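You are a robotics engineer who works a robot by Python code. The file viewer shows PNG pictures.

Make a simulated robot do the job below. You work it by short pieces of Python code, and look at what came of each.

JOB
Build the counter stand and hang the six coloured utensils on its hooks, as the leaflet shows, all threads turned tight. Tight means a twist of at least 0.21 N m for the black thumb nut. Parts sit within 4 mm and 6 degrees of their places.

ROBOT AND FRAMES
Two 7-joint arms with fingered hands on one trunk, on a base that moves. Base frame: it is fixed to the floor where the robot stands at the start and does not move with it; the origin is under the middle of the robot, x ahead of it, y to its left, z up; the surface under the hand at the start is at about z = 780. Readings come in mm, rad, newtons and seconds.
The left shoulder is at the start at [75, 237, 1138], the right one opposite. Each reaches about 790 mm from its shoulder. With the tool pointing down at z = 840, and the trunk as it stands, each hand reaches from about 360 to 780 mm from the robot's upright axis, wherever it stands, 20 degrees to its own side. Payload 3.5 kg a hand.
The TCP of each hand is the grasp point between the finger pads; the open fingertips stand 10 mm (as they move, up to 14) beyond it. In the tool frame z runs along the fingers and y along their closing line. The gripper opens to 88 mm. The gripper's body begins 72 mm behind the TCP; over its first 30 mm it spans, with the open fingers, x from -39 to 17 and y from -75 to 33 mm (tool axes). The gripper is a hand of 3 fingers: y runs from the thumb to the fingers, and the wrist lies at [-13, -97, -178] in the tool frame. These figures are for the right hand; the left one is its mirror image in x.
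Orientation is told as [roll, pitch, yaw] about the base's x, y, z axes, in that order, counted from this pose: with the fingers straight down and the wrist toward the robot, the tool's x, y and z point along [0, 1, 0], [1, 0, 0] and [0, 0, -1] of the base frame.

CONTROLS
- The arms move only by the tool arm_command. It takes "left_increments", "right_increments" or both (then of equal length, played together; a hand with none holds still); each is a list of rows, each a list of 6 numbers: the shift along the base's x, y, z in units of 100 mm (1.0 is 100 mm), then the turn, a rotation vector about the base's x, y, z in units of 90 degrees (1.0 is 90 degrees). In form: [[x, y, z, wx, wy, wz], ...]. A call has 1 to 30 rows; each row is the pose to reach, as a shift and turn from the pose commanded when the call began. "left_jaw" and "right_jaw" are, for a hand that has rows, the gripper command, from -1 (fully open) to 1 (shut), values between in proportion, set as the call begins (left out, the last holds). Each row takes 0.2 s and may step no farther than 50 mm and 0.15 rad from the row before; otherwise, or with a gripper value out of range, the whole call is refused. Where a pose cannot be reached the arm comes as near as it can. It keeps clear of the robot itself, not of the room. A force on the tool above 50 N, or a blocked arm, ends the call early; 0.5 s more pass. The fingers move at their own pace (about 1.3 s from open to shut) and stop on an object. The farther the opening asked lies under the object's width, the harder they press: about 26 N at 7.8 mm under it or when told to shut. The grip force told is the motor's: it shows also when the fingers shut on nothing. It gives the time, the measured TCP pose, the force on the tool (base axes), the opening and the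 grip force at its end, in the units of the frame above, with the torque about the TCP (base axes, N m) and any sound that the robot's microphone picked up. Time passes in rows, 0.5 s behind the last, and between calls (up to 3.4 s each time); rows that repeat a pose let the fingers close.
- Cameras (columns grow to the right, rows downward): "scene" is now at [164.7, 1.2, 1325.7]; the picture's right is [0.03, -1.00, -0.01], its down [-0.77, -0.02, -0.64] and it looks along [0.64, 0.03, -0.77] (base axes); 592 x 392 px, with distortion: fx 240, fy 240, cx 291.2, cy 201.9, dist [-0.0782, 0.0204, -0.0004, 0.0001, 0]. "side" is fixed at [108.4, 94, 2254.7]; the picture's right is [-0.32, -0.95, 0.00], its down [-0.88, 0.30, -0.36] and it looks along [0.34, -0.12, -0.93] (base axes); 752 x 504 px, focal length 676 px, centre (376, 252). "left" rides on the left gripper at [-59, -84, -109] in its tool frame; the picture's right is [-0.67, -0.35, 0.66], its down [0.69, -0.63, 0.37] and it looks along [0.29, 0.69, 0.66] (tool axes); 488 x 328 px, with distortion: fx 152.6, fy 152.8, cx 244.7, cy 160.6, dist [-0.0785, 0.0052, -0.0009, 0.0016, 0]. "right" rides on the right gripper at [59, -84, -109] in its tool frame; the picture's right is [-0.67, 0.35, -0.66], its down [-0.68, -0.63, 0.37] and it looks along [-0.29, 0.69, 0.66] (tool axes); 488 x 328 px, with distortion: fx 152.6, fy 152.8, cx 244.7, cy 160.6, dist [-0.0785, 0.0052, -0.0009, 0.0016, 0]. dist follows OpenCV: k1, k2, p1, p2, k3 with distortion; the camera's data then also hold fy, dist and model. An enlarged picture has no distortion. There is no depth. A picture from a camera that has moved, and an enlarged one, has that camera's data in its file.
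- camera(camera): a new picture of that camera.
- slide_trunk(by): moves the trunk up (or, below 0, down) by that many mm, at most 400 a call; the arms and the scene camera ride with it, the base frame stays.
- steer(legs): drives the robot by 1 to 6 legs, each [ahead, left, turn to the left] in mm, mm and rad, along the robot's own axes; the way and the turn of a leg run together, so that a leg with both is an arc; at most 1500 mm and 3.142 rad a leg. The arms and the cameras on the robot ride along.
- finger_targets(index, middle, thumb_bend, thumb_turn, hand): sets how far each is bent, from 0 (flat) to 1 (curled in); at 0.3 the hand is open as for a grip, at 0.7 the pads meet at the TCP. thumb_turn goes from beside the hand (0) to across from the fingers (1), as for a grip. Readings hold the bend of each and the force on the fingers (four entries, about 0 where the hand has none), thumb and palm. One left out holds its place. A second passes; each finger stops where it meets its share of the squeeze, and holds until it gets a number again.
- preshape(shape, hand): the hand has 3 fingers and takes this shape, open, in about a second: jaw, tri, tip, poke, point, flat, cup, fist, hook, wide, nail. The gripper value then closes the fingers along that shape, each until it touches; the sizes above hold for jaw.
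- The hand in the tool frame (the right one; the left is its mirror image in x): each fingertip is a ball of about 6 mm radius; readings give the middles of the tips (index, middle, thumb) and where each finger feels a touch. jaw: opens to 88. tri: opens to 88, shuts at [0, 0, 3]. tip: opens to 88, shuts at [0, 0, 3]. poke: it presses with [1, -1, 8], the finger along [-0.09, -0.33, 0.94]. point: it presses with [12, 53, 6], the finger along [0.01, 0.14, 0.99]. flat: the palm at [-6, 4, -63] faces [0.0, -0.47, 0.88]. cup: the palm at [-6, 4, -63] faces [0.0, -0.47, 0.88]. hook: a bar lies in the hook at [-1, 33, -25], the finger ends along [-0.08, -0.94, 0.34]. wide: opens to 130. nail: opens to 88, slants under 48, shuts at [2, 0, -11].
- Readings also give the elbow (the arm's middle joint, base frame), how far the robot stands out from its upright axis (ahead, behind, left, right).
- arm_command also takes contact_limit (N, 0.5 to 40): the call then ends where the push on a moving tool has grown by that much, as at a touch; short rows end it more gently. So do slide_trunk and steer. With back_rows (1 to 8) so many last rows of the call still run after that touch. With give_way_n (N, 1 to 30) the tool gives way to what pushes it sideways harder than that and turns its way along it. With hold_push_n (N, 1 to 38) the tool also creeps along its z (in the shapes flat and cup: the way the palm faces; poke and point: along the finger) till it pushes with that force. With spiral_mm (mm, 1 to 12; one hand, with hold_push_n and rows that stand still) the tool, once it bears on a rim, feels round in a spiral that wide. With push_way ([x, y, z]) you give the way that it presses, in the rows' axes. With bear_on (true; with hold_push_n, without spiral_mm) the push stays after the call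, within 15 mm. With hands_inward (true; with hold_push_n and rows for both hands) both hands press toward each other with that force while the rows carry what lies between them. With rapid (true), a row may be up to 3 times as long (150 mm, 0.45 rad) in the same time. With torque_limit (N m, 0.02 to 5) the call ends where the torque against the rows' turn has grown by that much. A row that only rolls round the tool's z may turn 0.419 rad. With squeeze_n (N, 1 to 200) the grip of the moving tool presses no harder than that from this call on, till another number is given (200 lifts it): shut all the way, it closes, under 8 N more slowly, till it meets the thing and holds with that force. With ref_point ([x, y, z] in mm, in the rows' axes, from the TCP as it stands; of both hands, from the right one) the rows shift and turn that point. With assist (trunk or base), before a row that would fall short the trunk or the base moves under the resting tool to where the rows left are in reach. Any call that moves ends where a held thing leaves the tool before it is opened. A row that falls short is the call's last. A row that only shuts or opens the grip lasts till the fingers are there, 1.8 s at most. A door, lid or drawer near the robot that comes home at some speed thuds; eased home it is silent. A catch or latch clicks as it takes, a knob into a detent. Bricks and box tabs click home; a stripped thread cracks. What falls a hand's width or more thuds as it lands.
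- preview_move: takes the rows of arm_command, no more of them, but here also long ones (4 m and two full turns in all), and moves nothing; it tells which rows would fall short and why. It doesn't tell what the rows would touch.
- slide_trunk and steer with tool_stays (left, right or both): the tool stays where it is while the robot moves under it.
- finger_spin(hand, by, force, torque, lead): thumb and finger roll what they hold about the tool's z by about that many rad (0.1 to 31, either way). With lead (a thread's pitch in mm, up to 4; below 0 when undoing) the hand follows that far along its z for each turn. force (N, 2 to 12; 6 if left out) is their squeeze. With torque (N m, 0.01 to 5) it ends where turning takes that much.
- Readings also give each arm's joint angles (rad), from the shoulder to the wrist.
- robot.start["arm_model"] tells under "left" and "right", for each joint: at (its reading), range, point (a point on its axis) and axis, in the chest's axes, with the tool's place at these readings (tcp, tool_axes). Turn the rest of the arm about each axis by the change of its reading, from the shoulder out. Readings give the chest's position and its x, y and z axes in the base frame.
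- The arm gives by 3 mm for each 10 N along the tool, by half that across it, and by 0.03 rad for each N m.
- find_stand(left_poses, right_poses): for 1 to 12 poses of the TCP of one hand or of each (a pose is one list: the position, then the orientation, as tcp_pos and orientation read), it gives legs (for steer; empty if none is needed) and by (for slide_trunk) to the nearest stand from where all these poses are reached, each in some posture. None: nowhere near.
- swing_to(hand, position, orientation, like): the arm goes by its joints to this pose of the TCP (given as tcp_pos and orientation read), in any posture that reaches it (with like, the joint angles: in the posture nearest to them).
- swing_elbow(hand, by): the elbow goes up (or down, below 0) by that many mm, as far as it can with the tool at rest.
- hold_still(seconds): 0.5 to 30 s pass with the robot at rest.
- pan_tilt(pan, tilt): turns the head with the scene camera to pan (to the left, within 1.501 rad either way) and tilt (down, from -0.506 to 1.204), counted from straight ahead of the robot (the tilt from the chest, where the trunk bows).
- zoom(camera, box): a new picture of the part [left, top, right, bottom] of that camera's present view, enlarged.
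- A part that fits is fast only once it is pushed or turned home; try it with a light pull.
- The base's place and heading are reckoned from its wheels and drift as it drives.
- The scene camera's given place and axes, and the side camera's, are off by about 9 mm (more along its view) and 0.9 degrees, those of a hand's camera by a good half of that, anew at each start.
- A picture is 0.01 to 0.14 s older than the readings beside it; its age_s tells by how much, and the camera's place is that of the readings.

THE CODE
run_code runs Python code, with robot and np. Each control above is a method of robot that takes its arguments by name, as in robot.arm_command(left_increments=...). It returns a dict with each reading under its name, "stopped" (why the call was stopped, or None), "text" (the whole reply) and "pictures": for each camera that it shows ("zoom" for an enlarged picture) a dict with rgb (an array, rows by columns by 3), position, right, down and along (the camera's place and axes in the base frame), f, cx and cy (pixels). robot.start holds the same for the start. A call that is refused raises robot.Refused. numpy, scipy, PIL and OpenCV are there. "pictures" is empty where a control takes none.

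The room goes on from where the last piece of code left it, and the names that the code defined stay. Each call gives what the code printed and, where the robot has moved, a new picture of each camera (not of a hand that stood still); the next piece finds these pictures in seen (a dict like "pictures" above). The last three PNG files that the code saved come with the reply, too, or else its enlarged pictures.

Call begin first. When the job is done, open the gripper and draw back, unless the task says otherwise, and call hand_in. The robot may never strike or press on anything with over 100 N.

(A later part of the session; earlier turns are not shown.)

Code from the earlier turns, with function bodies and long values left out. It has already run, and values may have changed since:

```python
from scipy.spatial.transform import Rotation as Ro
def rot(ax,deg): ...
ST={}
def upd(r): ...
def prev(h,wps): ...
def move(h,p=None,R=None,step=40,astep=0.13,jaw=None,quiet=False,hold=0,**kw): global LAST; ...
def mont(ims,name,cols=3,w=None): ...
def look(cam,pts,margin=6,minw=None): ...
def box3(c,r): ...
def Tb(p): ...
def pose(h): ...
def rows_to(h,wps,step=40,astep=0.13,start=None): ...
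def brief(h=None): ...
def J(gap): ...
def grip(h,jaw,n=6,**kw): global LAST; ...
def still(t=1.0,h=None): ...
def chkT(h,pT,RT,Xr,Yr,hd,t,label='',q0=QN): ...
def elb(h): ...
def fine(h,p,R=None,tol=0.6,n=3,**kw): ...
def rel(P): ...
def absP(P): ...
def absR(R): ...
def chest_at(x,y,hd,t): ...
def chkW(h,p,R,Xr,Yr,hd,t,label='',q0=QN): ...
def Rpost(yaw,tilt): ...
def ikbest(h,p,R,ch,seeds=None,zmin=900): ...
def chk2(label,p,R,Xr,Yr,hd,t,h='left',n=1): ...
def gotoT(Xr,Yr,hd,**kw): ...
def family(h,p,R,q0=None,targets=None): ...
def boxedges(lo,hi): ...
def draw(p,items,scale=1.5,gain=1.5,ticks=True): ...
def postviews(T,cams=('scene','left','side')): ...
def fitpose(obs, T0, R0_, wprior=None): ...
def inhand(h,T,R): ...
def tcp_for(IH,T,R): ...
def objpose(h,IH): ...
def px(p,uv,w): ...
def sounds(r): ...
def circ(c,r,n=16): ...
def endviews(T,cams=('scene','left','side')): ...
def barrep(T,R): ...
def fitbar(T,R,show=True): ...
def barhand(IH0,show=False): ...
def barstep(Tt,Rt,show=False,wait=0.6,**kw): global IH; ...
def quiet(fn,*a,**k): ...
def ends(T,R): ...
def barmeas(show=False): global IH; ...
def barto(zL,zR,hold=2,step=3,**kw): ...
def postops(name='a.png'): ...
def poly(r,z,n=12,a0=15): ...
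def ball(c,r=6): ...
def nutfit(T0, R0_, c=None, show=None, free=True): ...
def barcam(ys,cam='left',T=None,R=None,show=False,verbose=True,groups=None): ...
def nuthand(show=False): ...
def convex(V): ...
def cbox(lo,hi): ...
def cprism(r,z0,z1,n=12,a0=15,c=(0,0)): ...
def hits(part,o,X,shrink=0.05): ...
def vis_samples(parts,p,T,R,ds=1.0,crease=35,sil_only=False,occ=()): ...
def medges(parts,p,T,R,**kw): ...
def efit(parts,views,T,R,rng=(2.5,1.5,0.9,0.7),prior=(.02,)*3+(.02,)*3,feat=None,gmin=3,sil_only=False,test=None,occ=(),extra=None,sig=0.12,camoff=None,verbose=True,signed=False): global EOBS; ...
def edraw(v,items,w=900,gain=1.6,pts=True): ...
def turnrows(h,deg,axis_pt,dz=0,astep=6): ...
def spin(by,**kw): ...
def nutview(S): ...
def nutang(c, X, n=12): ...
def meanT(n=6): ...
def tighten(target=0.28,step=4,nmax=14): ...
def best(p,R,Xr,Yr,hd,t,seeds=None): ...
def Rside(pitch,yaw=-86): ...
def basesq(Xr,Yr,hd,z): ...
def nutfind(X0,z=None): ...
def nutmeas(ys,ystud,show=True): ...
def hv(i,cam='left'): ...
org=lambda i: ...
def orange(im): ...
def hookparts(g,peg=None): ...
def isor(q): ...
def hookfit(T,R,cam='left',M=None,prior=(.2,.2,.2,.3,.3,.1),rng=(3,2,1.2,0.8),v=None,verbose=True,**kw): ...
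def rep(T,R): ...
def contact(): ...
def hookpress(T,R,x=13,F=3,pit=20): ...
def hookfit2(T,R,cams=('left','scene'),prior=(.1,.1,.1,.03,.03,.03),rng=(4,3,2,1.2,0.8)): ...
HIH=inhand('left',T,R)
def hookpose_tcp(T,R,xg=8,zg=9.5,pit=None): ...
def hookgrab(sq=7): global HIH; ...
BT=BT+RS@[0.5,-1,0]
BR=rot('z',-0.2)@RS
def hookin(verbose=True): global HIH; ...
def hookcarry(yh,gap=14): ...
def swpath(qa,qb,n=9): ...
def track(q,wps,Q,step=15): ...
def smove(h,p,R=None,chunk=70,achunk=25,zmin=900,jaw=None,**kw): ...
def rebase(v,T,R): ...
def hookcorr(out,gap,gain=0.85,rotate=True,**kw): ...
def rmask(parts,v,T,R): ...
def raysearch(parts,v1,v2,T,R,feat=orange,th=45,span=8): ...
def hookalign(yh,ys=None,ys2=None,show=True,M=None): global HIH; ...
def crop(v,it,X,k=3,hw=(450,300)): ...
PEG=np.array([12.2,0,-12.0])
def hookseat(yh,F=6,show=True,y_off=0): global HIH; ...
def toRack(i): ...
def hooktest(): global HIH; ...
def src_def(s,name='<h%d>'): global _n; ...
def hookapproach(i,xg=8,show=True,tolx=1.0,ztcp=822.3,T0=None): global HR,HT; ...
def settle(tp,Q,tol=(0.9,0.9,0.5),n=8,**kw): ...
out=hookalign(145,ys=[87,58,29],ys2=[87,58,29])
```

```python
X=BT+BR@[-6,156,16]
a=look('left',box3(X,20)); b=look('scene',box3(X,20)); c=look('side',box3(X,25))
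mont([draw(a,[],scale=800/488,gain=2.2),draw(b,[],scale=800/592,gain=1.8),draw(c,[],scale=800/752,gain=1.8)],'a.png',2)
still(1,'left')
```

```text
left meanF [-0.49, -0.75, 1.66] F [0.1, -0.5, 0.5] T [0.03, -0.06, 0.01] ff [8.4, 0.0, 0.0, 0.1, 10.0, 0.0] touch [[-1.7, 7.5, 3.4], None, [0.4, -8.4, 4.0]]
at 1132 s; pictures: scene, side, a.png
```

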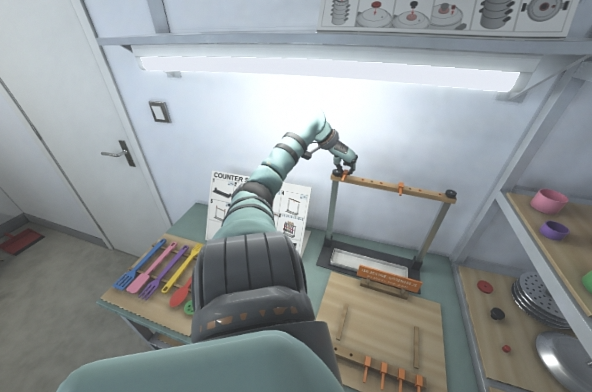

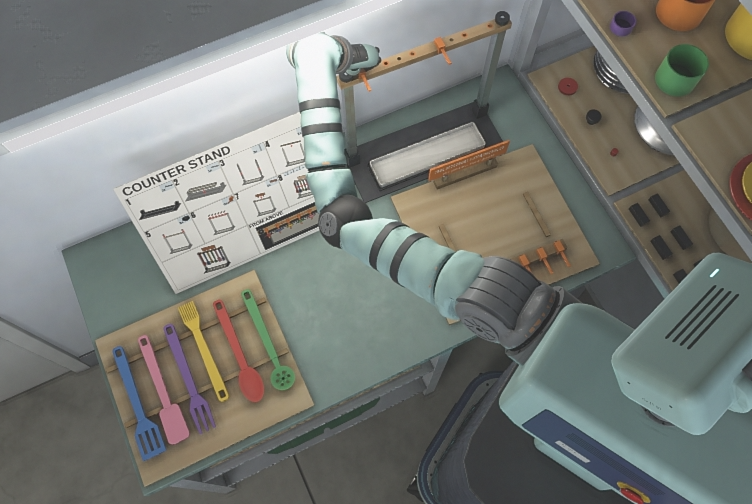

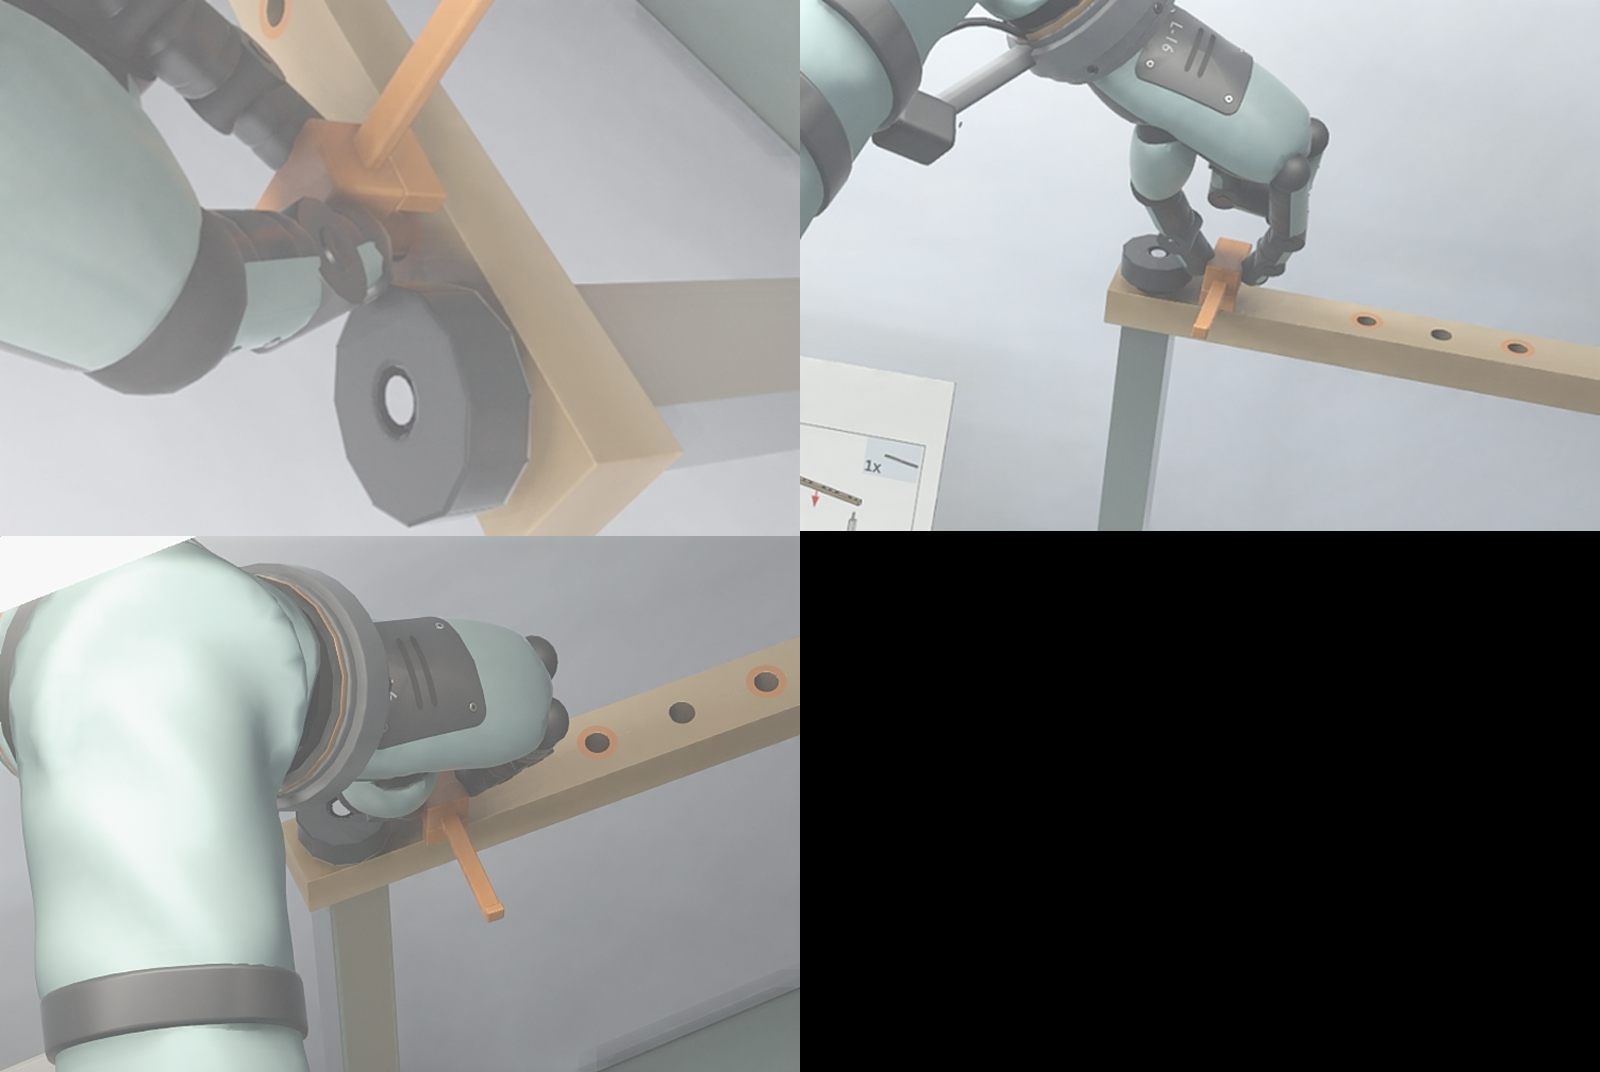

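```python
def hookcorr(out,gap,gain=0.85,rotate=True,yaw=0,rg=0.8,**kw):
    d,ang,T,R=out; p,Q=pose('left'); piv=p+Q@(HIH[0]+HIH[1]@PEG)
    D=Ro.from_rotvec(Ro.from_matrix(BR@rot('z',yaw)@R.T).as_rotvec()*(rg if rotate else 0)).as_matrix()
    return move('left',piv+D@(p-piv)+BR@[-gain*d[0],-gain*d[1],gap-d[2]],D@Q,step=kw.pop('step',4),astep=0.04,contact_limit=kw.pop('contact_limit',3),quiet=True,**kw)
p,Q=pose('left'); move('left',p+[0,0,7],Q,step=2)
out=hookalign(145,ys=[87,58,29],ys2=[87,58,29],show=False)
p,Q=pose('left'); piv=p+Q@(HIH[0]+HIH[1]@PEG); D=rot('z',22)
prev('left',[(piv+D@(p-piv),D@Q)])
```

```text
left: p=[ 886.9 -144.9 1151.5] rpy=[ 21.4  -2.3 -86.8] F=[-0.1 -0.1  0.7] T=[-0.02, 0.0, -0.03] gap=9.1 grip=8.2 el=[ 562.  -10. 1217.] q=[-0.03, 1.15, 0.77, 1.2, 1.96, -1.77, -0.78]
 efit n [111, 122] med 0.11 inl 0.76 sd [0.1 0.  0.1 0.4 0.1 0.1] dil [-0.2 -0.2]
peg tip - hole [0.7 0.7 4.2] (hand cam alone [0.5 1.4 4.9] 1.0 ) hook rot [ 2.   0.3 -0.7] bar [-0.4  0.5  1.8] [ 1.9 -0.5  0.3] F [-0.1, -0.1, 0.7] grip 8.2
at 1133 s; pictures: scene, left, side, 2214_zoom.png, 2216_zoom.png, 2218_zoom.png
```

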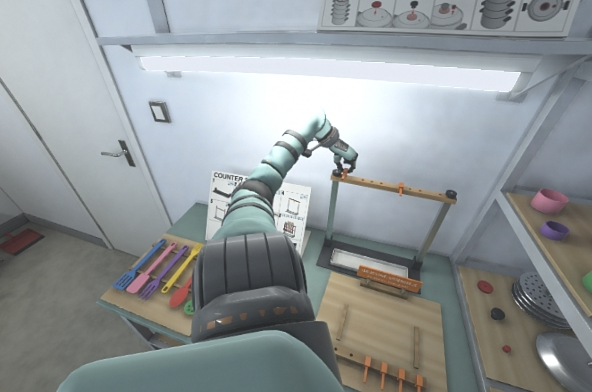

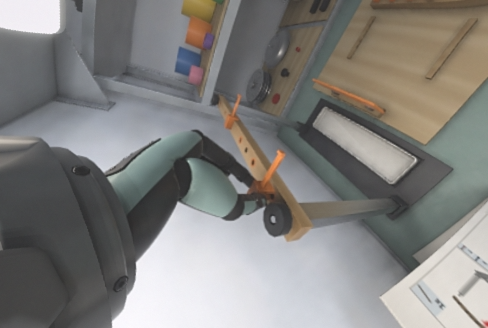

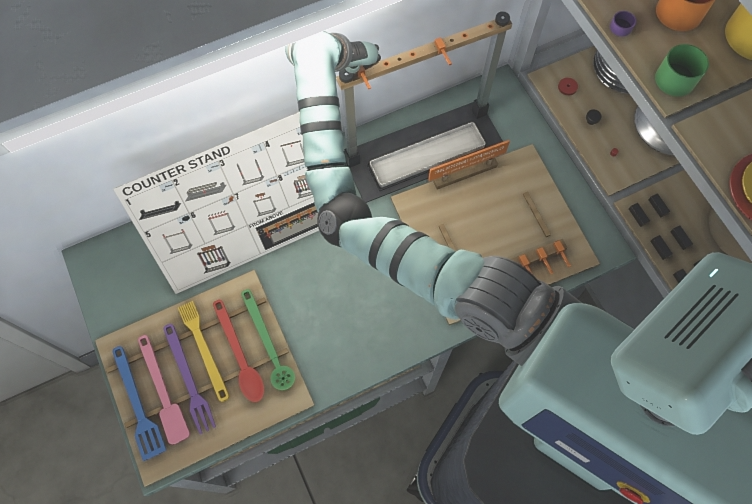

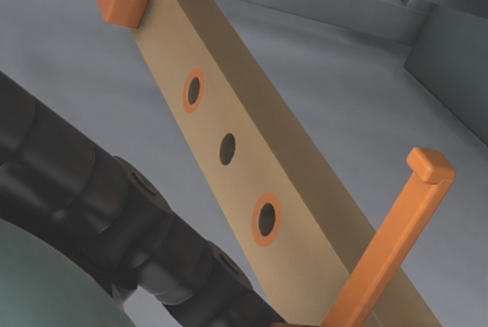

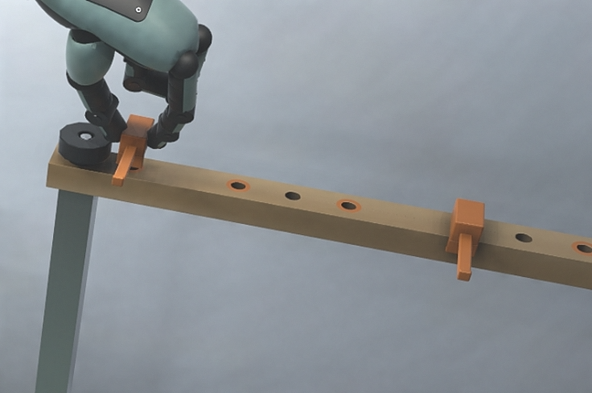

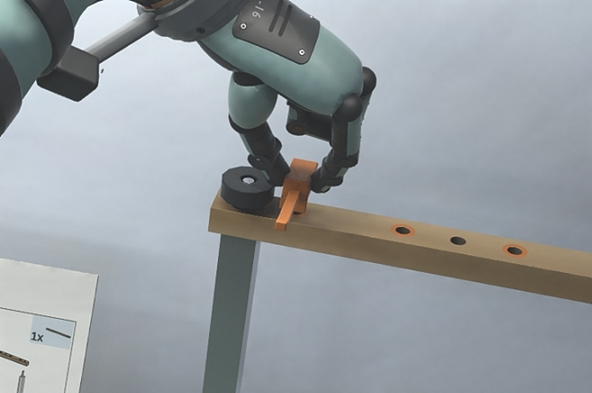

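```python
print(prev('left',[(piv+D@(p-piv),D@Q)]))
hookcorr(out,6,gain=1,yaw=22,rg=1); brief('left')
out=hookalign(145,ys=[87,58,29],ys2=[87,58,29])
```

```text
every row is in reach
left fingertips at the last pose, as now bent (base frame): [[888.0, -149.0, 1149.0], [871.0, -142.0, 1200.0], [878.0, -130.0, 1149.0]]
left: p=[ 886.  -145.8 1153.8] rpy=[ 21.7  -4.1 -64.3] F=[ 0.  -0.8  0.6] T=[0.02, 0.01, 0.02] gap=9.0 grip=7.9 el=[ 541.    2. 1195.] q=[-0.13, 1.07, 0.79, 1.47, 1.62, -1.55, -0.36]
 efit n [121, 139] med 0.09 inl 0.84 sd [0.1 0.  0.1 0.4 0.2 0.1] dil [-0.1 -0.2]
peg tip - hole [-0.   0.5  6.2] (hand cam alone [-1.4  1.3  7.4] 2.0 ) hook rot [-0.  -0.3 22.4] bar [0.6 2.9 0.7] [ 1.7 -0.4  0.6] F [0.0, -0.8, 0.6] grip 7.9
at 1135 s; pictures: scene, left, side, a.png
```

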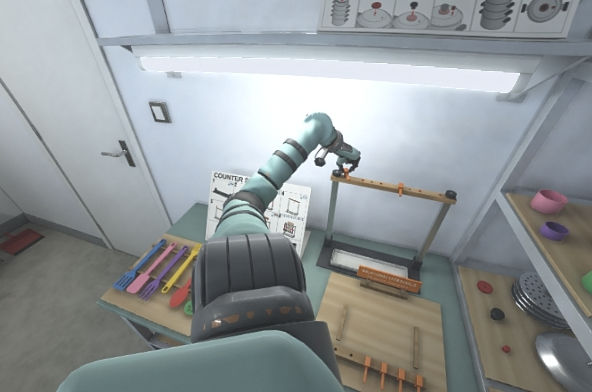

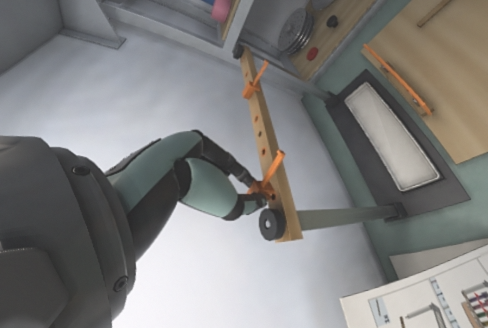

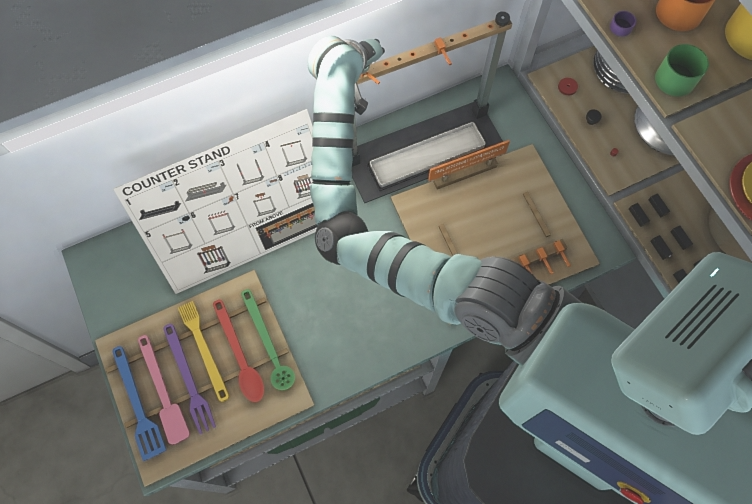

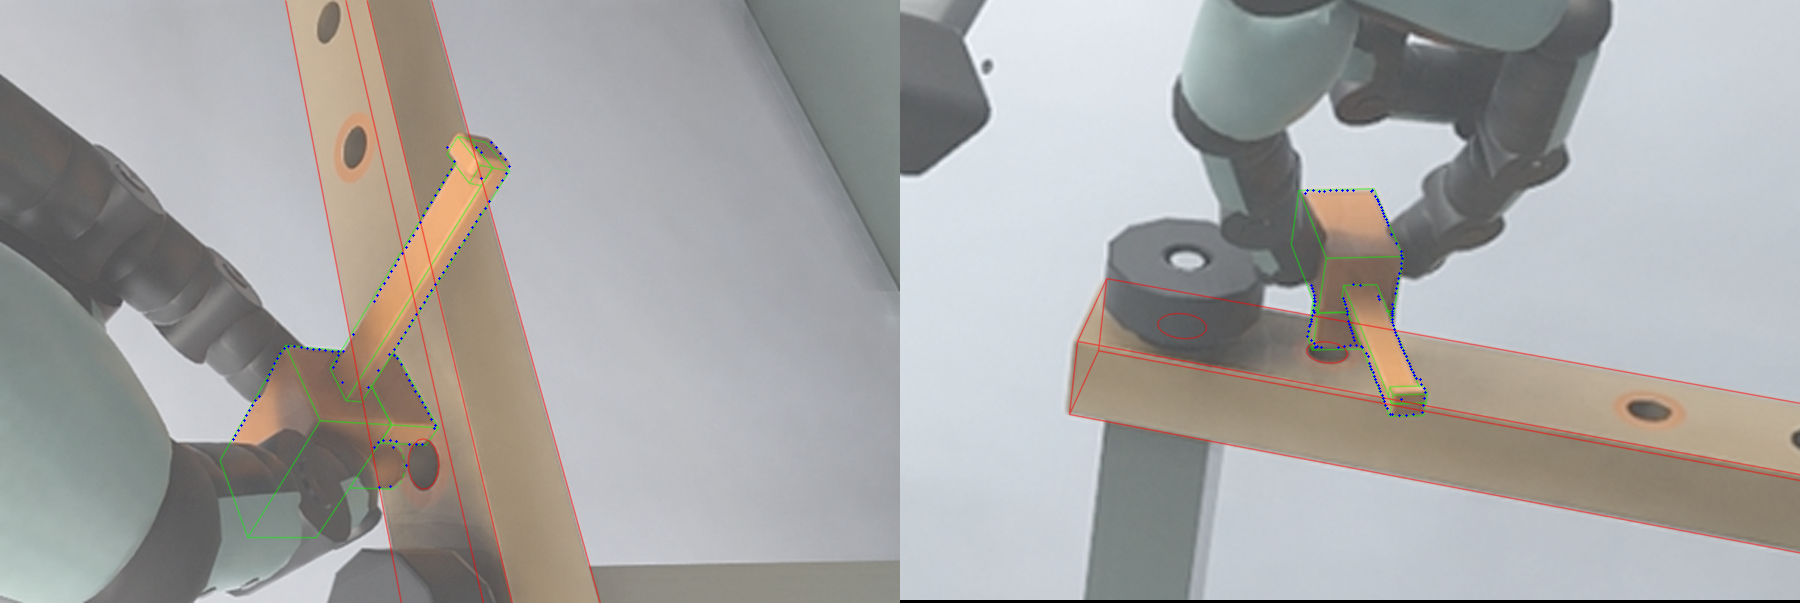

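```python
Y3=[87,58,29]
hookcorr(out,2.5,yaw=22); out=hookalign(145,ys=Y3,ys2=Y3,show=False)
if np.hypot(*out[0][:2])<1.3:
    r=hookcorr(out,-3.5,gain=0.6,rotate=False,step=1.2,contact_limit=2.5); brief('left'); print(ST['left_finger forces'],ST['left_touch'])
out=hookalign(145,ys=Y3,ys2=Y3)
```

```text
efit n [106, 146] med 0.11 inl 0.80 sd [0.1 0.  0.1 0.3 0.2 0.1] dil [-0.2 -0.1]
peg tip - hole [-0.9  0.8  2.2] (hand cam alone [-1.6  1.9  3. ] 1.0 ) hook rot [-0.5 -0.2 22.5] bar [0.8 0.3 0.3] [ 1.5 -0.4  0.5] F [-0.4, -0.1, 0.2] grip 8.2
left: p=[ 886.5 -147.8 1144.7] rpy=[ 21.8  -4.  -64.3] F=[ 0.5 -0.2  0.3] T=[0.01, 0.04, -0.04] gap=9.0 grip=7.9 el=[ 539.    4. 1190.] q=[-0.13, 1.06, 0.79, 1.46, 1.6, -1.53, -0.38]
[7.9, 0.0, 0.1, 0.0, 7.9, 0.0] [[-0.7, 7.2, 2.9], None, [-1.4, -7.2, 3.4]]
 efit n [101, 138] med 0.13 inl 0.73 sd [0.1 0.1 0.1 0.4 0.3 0.1] dil [-0.2 -0. ]
peg tip - hole [ 0.   0.  -2.9] (hand cam alone [-0.2  0.4 -2.5] 0.5 ) hook rot [-0.6  0.2 22.5] bar [-1.1  1.2  0.4] [ 1.3 -0.4  0.8] F [0.5, -0.2, 0.3] grip 7.9
at 1137 s; pictures: scene, left, side, a.png
```

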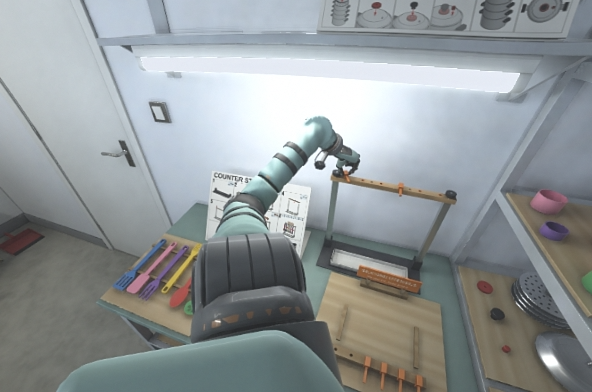

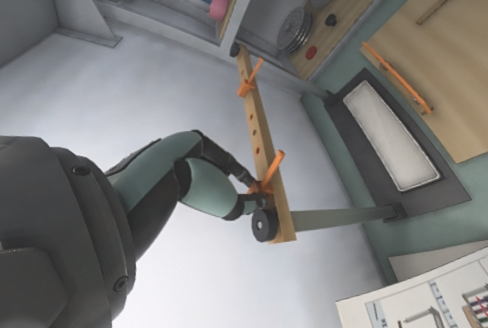

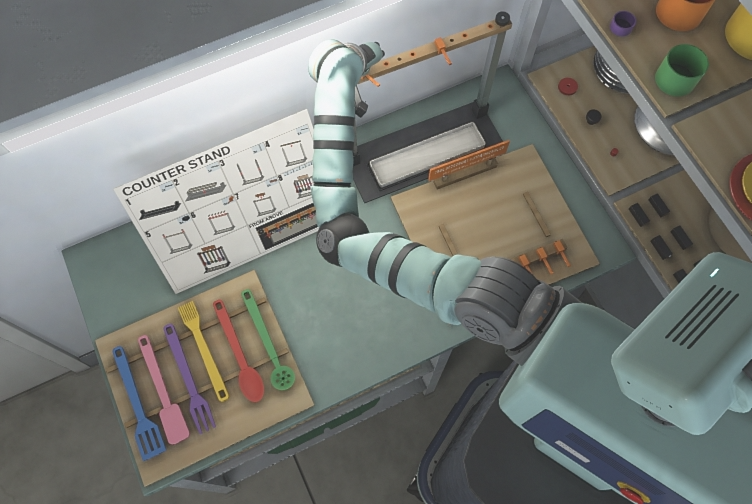

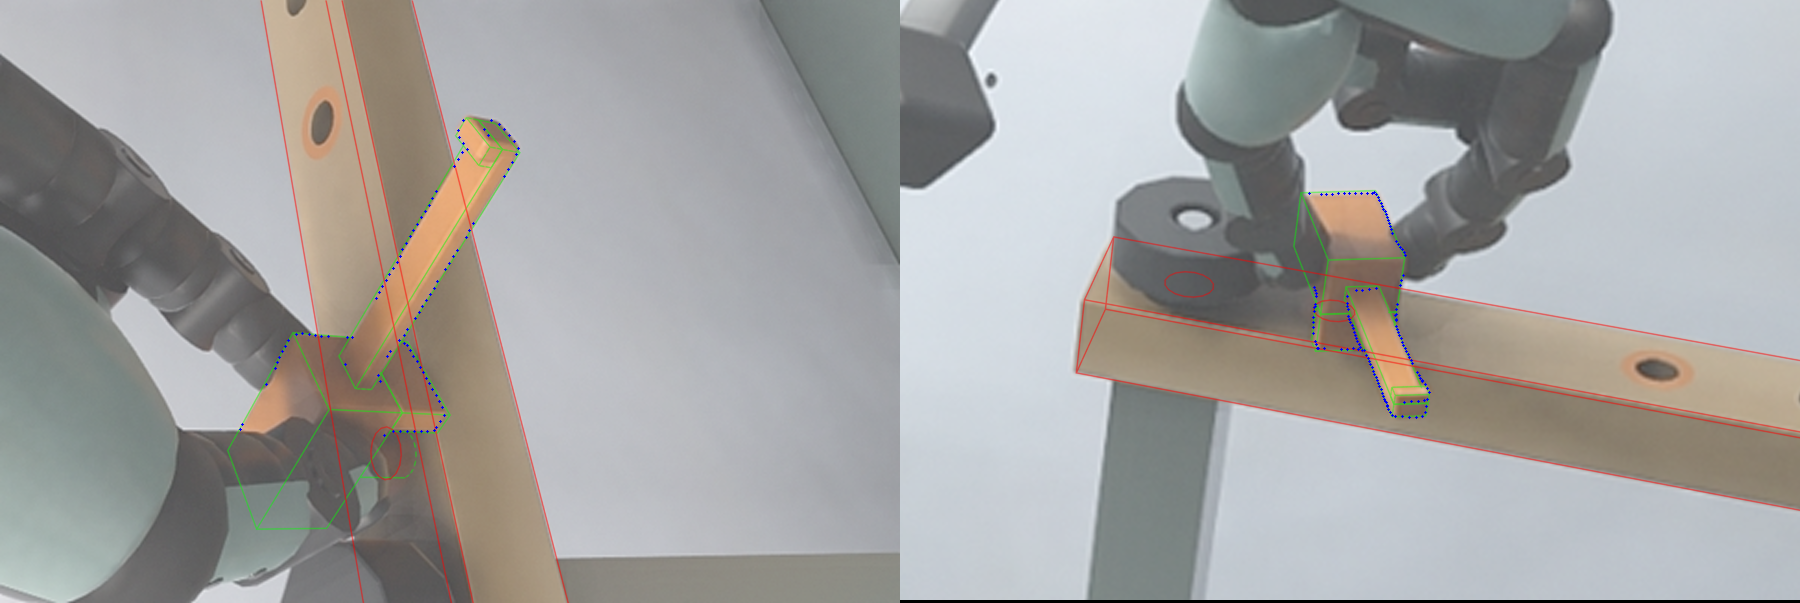

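```python
r=hookcorr(out,-5.0,gain=0,rotate=False,step=0.8,contact_limit=2.5); brief('left'); still(0.6,'left')
out=hookalign(145,ys=Y3,ys2=Y3)
```

```text
left: p=[ 886.8 -148.4 1143.1] rpy=[ 21.7  -4.2 -64.3] F=[0. 0. 1.] T=[0.0, 0.03, 0.0] gap=9.0 grip=8.4 el=[ 541.    2. 1192.] q=[-0.12, 1.05, 0.78, 1.46, 1.59, -1.53, -0.39]
left meanF [-0.33, 0.12, 1.42] F [0.1, 0.2, 2.4] T [0.02, -0.01, -0.01] ff [8.0, 0.0, 0.0, 0.0, 8.4, 0.1] touch [[-0.9, 7.7, 2.2], None, [-1.0, -7.4, 2.7]]
 efit n [83, 141] med 0.14 inl 0.73 sd [0.1 0.1 0.1 0.5 0.3 0.1] dil [-0.1 -0. ]
peg tip - hole [-0.4 -0.3 -4.4] (hand cam alone [-0.5  0.2 -4.2] 0.0 ) hook rot [-0.6 -0.1 23. ] bar [ 0.9  0.6 -0. ] [ 2.  -0.5  0.3] F [0.1, 0.2, 2.4] grip 7.8
at 1139 s; pictures: scene, side, a.png
```

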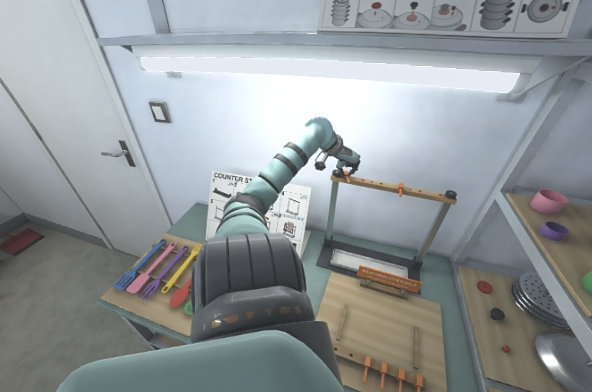

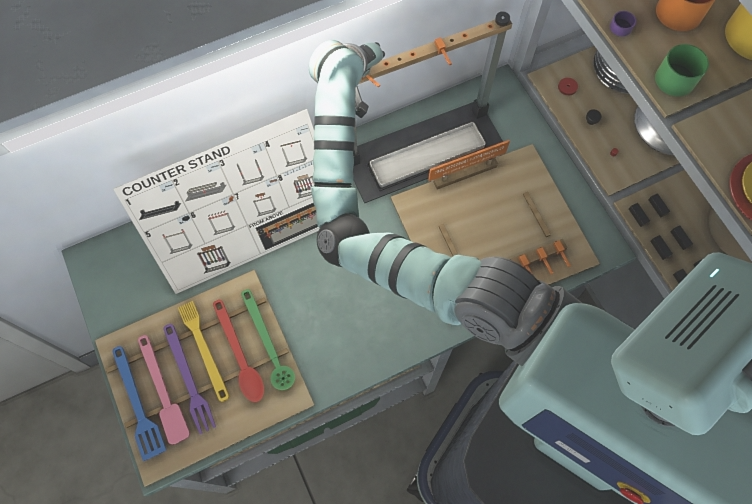

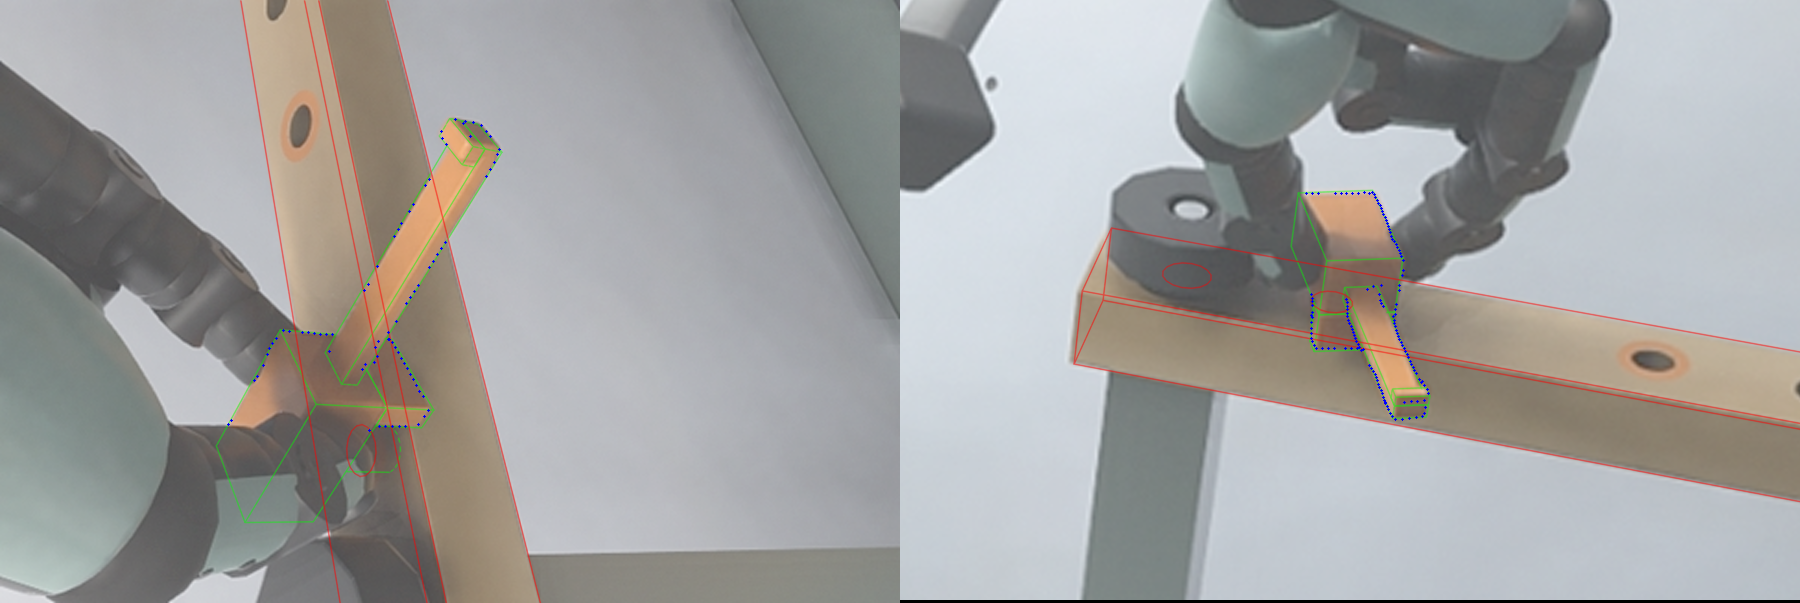

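```python
grip('left',J(15),n=5)
p,Q=pose('left'); Rz=BR@rot('z',23)
out=hookalign(145,ys=Y3,ys2=Y3,show=False); Th,Rh=out[2],out[3]
move('left',p+Rz@[-20,0,0],Q,step=3,contact_limit=2.8)
def hookloc(T,R,yh,ys,ys2=None,show=True):
    global HIH
    HIH=inhand('left',T,R); o=hookalign(yh,ys=ys,ys2=ys2 or ys,show=show); Tn,Rn=objpose('left',HIH); rep(Tn,Rn); return o
out=hookloc(Th,Rh,145,Y3)
```

```text
left: p=[ 886.9 -148.6 1142.7] rpy=[ 21.7  -4.  -64.3] F=[0.1 0.  0.3] T=[-0.03, 0.0, 0.0] gap=13.0 grip=0.1 el=[ 541.    2. 1192.] q=[-0.12, 1.05, 0.78, 1.46, 1.59, -1.53, -0.39]
   tips [[-0.5, 13.7, 3.5], [7.0, -1.6, -48.5], [-0.9, -14.4, 3.4]] ff [0.1, 0.0, 0.0, 0.0, 0.2, 0.1] []
 efit n [97, 121] med 0.09 inl 0.84 sd [0.1 0.1 0.1 0.4 0.2 0.2] dil [-0.1 -0.1]
peg tip - hole [-0.8 -0.4 -6.4] (hand cam alone [-2.7  1.6 -4.6] 3.0 ) hook rot [-1.5  8.3 24.9] bar [ 1.3  0.6 -0.1] [ 2.1 -0.4  0.5] F [0.1, 0.0, 0.3] grip 0.1
left: p=[ 868.9 -156.  1142.3] rpy=[ 21.7  -4.  -64.3] F=[ 0.3  0.3 -0.3] T=[-0.01, 0.02, -0.02] gap=13.1 grip=0.0 el=[ 530.   11. 1183.] q=[-0.17, 1.03, 0.79, 1.57, 1.59, -1.53, -0.31]
 efit n [72, 106] med 0.10 inl 0.79 sd [0.2 0.1 0.1 0.5 0.3 0.1] dil [-0.2 -0.2]
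peg tip - hole [-0.6 -0.7 -6.3] (hand cam alone [-0.7 -0.7 -6.5] 3.0 ) hook rot [-2.4  8.  25.2] bar [-0.5  1.3  1. ] [ 1.3 -0.4  0.7] F [0.3, 0.3, -0.3] grip 0.0
 tips in hook frame [[-16.0, -13.5, 6.2], [-15.3, 13.8, 6.2]] touch [[-17.5, -7.9, 7.8], [-16.3, 7.1, 6.6]] F [0.3, 0.3, -0.3] grip 0.0
at 1142 s; pictures: scene, left, side, a.png
```

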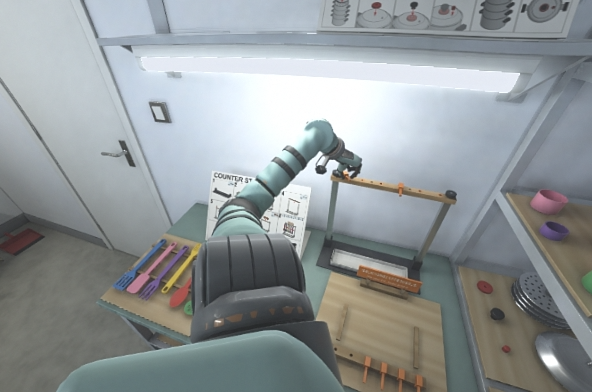

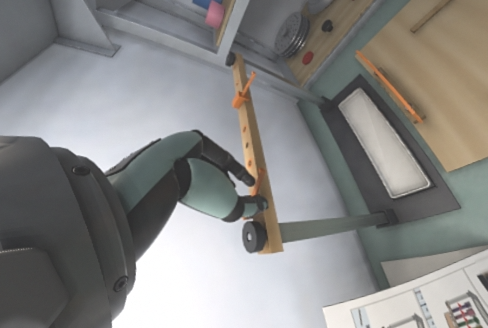

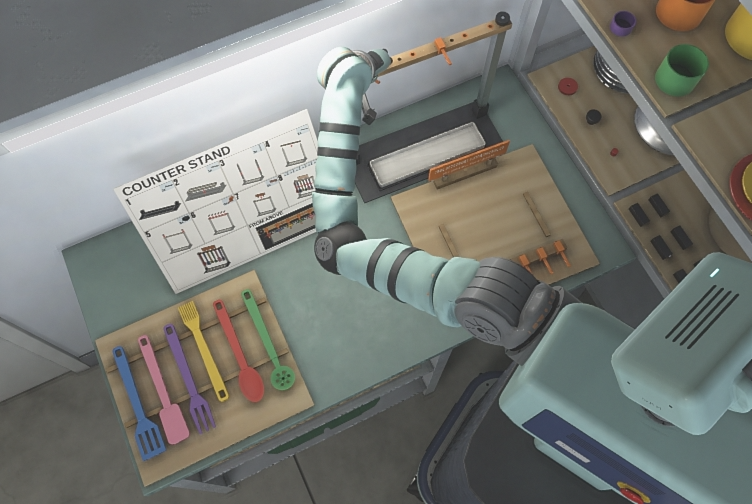

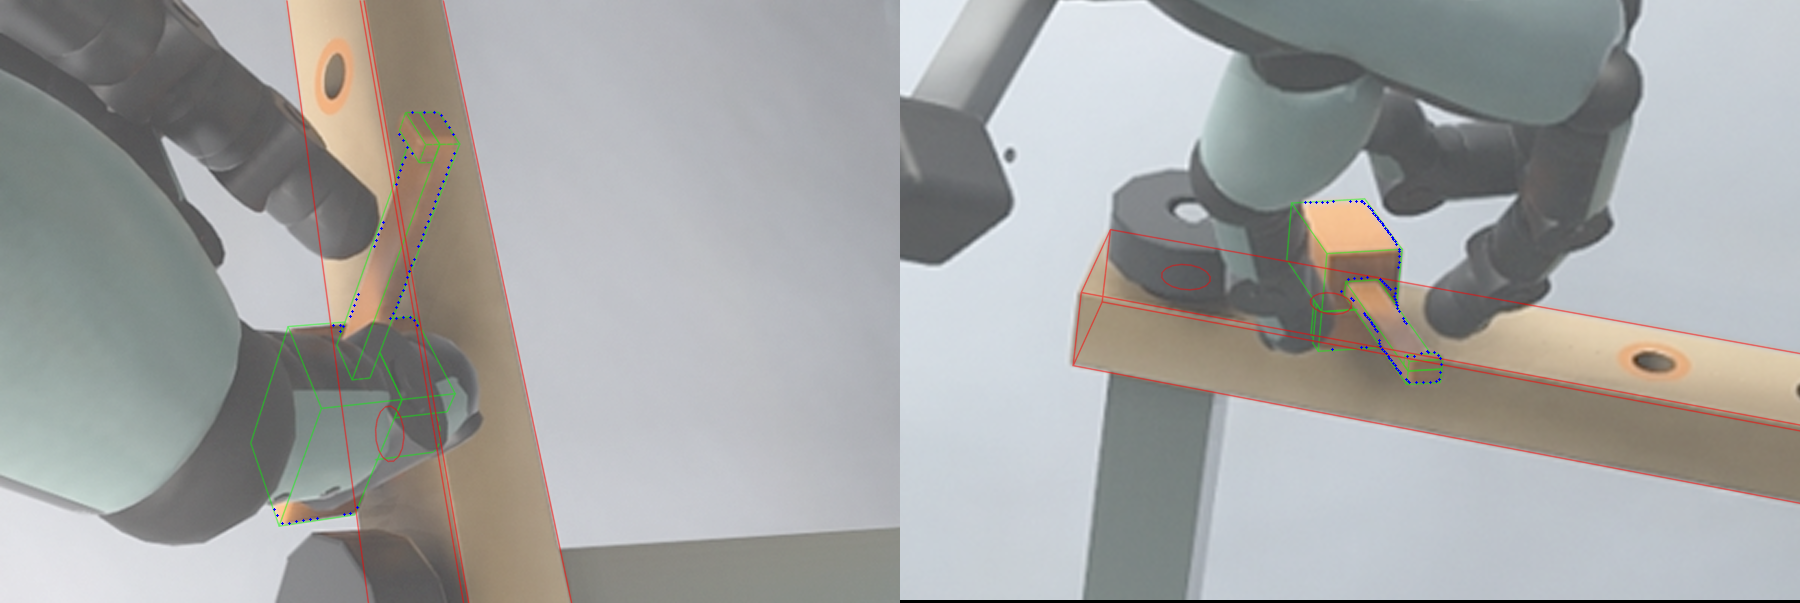

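```python
grip('left',J(7),n=4)
H=BT+BR@[0,145,0]
def arc(H,deg,dz=0,**kw):
    p,Q=pose('left'); n=max(1,int(np.ceil(abs(deg)/2.5)))
    wps=[(H+rot('z',deg*k/n)@(p-H)+[0,0,dz*k/n],rot('z',deg*k/n)@Q) for k in range(1,n+1)]
    r=upd(robot.arm_command(left_increments=rows_to('left',wps,5,0.1),contact_limit=kw.pop('contact_limit',3),**kw)); sounds(r); brief('left'); return r
Th,Rh=objpose('left',HIH)
arc(H,-18)
D=rot('z',-14); out=hookloc(H+D@(Th-H),D@Rh,145,Y3)
```

```text
left: p=[ 869.  -155.9 1142.3] rpy=[ 21.7  -4.  -64.3] F=[-0.6  0.  -0.2] T=[0.0, -0.03, 0.05] gap=7.7 grip=0.1 el=[ 528.    8. 1186.] q=[-0.17, 1.03, 0.79, 1.57, 1.59, -1.53, -0.31]
   tips [[-1.4, 10.1, 2.2], [6.7, -3.0, -39.8], [0.0, -9.9, 3.2]] ff [0.0, 0.0, 0.0, 0.0, 0.0, 0.0] []
left: p=[ 867.3 -148.7 1141.3] rpy=[ 21.3  -4.  -82.5] F=[-0.4  0.1 -0.6] T=[-0.01, 0.02, 0.0] gap=7.7 grip=0.1 el=[ 539.    4. 1196.] q=[-0.14, 1.08, 0.82, 1.38, 1.9, -1.68, -0.68]
 efit n [26, 39] med 0.10 inl 0.81 sd [0.6 0.2 0.3 1.8 0.5 0.8] dil [-0.4 -0.2]
peg tip - hole [-5.9 -4.  -4.8] (hand cam alone [  1.8  -6.4 -10.5] -8.0 ) hook rot [-13.1   5.5  16.1] bar [-4.7  6.4  3.3] [ 1.1 -0.4  0.9] F [-0.4, 0.1, -0.6] grip 0.1
 tips in hook frame [[-12.2, -13.8, 0.9], [-6.8, 5.3, 3.8]] touch [[-11.4, -11.6, 1.5], [-8.4, 3.1, 3.5]] F [-0.4, 0.1, -0.6] grip 0.1
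at 1146 s; pictures: scene, left, side, a.png
```

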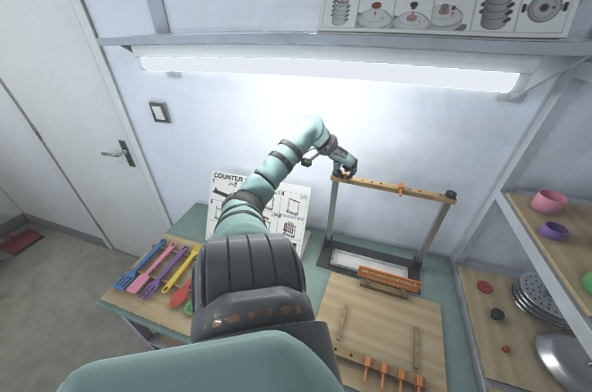

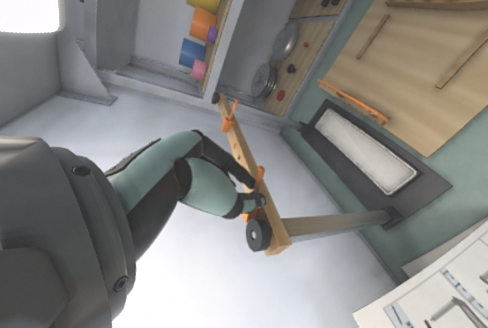

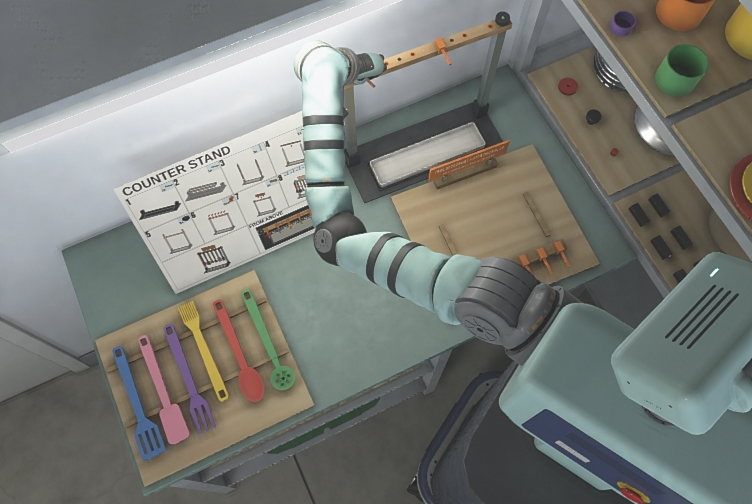

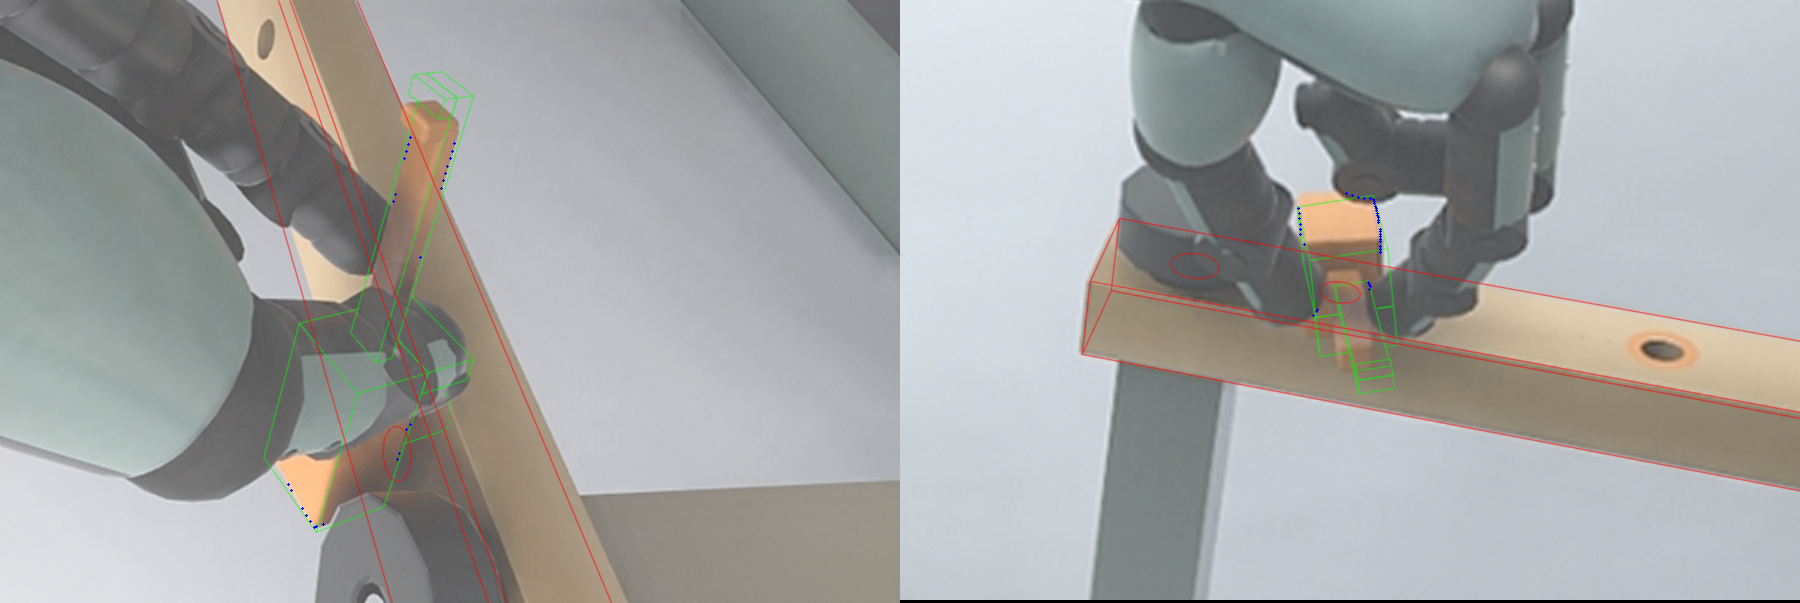

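```python
arc(H,-12)
def peek(X,r=30,gain=1.7):
    a=look('left',box3(X,r)); b=look('scene',box3(X,r))
    mont([draw(a,[],scale=900/488,gain=gain),draw(b,[],scale=1776/592,gain=gain)[290:890,440:1340]],'a.png',2); return a,b
a,b=peek(H+[-12,0,5])
```

```text
left: p=[ 867.1 -141.6 1141.9] rpy=[ 21.7  -4.  -94.6] F=[-0.2 -0.1  0.3] T=[0.02, 0.01, -0.01] gap=7.7 grip=0.0 el=[ 552.   -2. 1211.] q=[-0.09, 1.13, 0.8, 1.22, 2.09, -1.83, -0.87]
at 1147 s; pictures: scene, left, side, a.png
```

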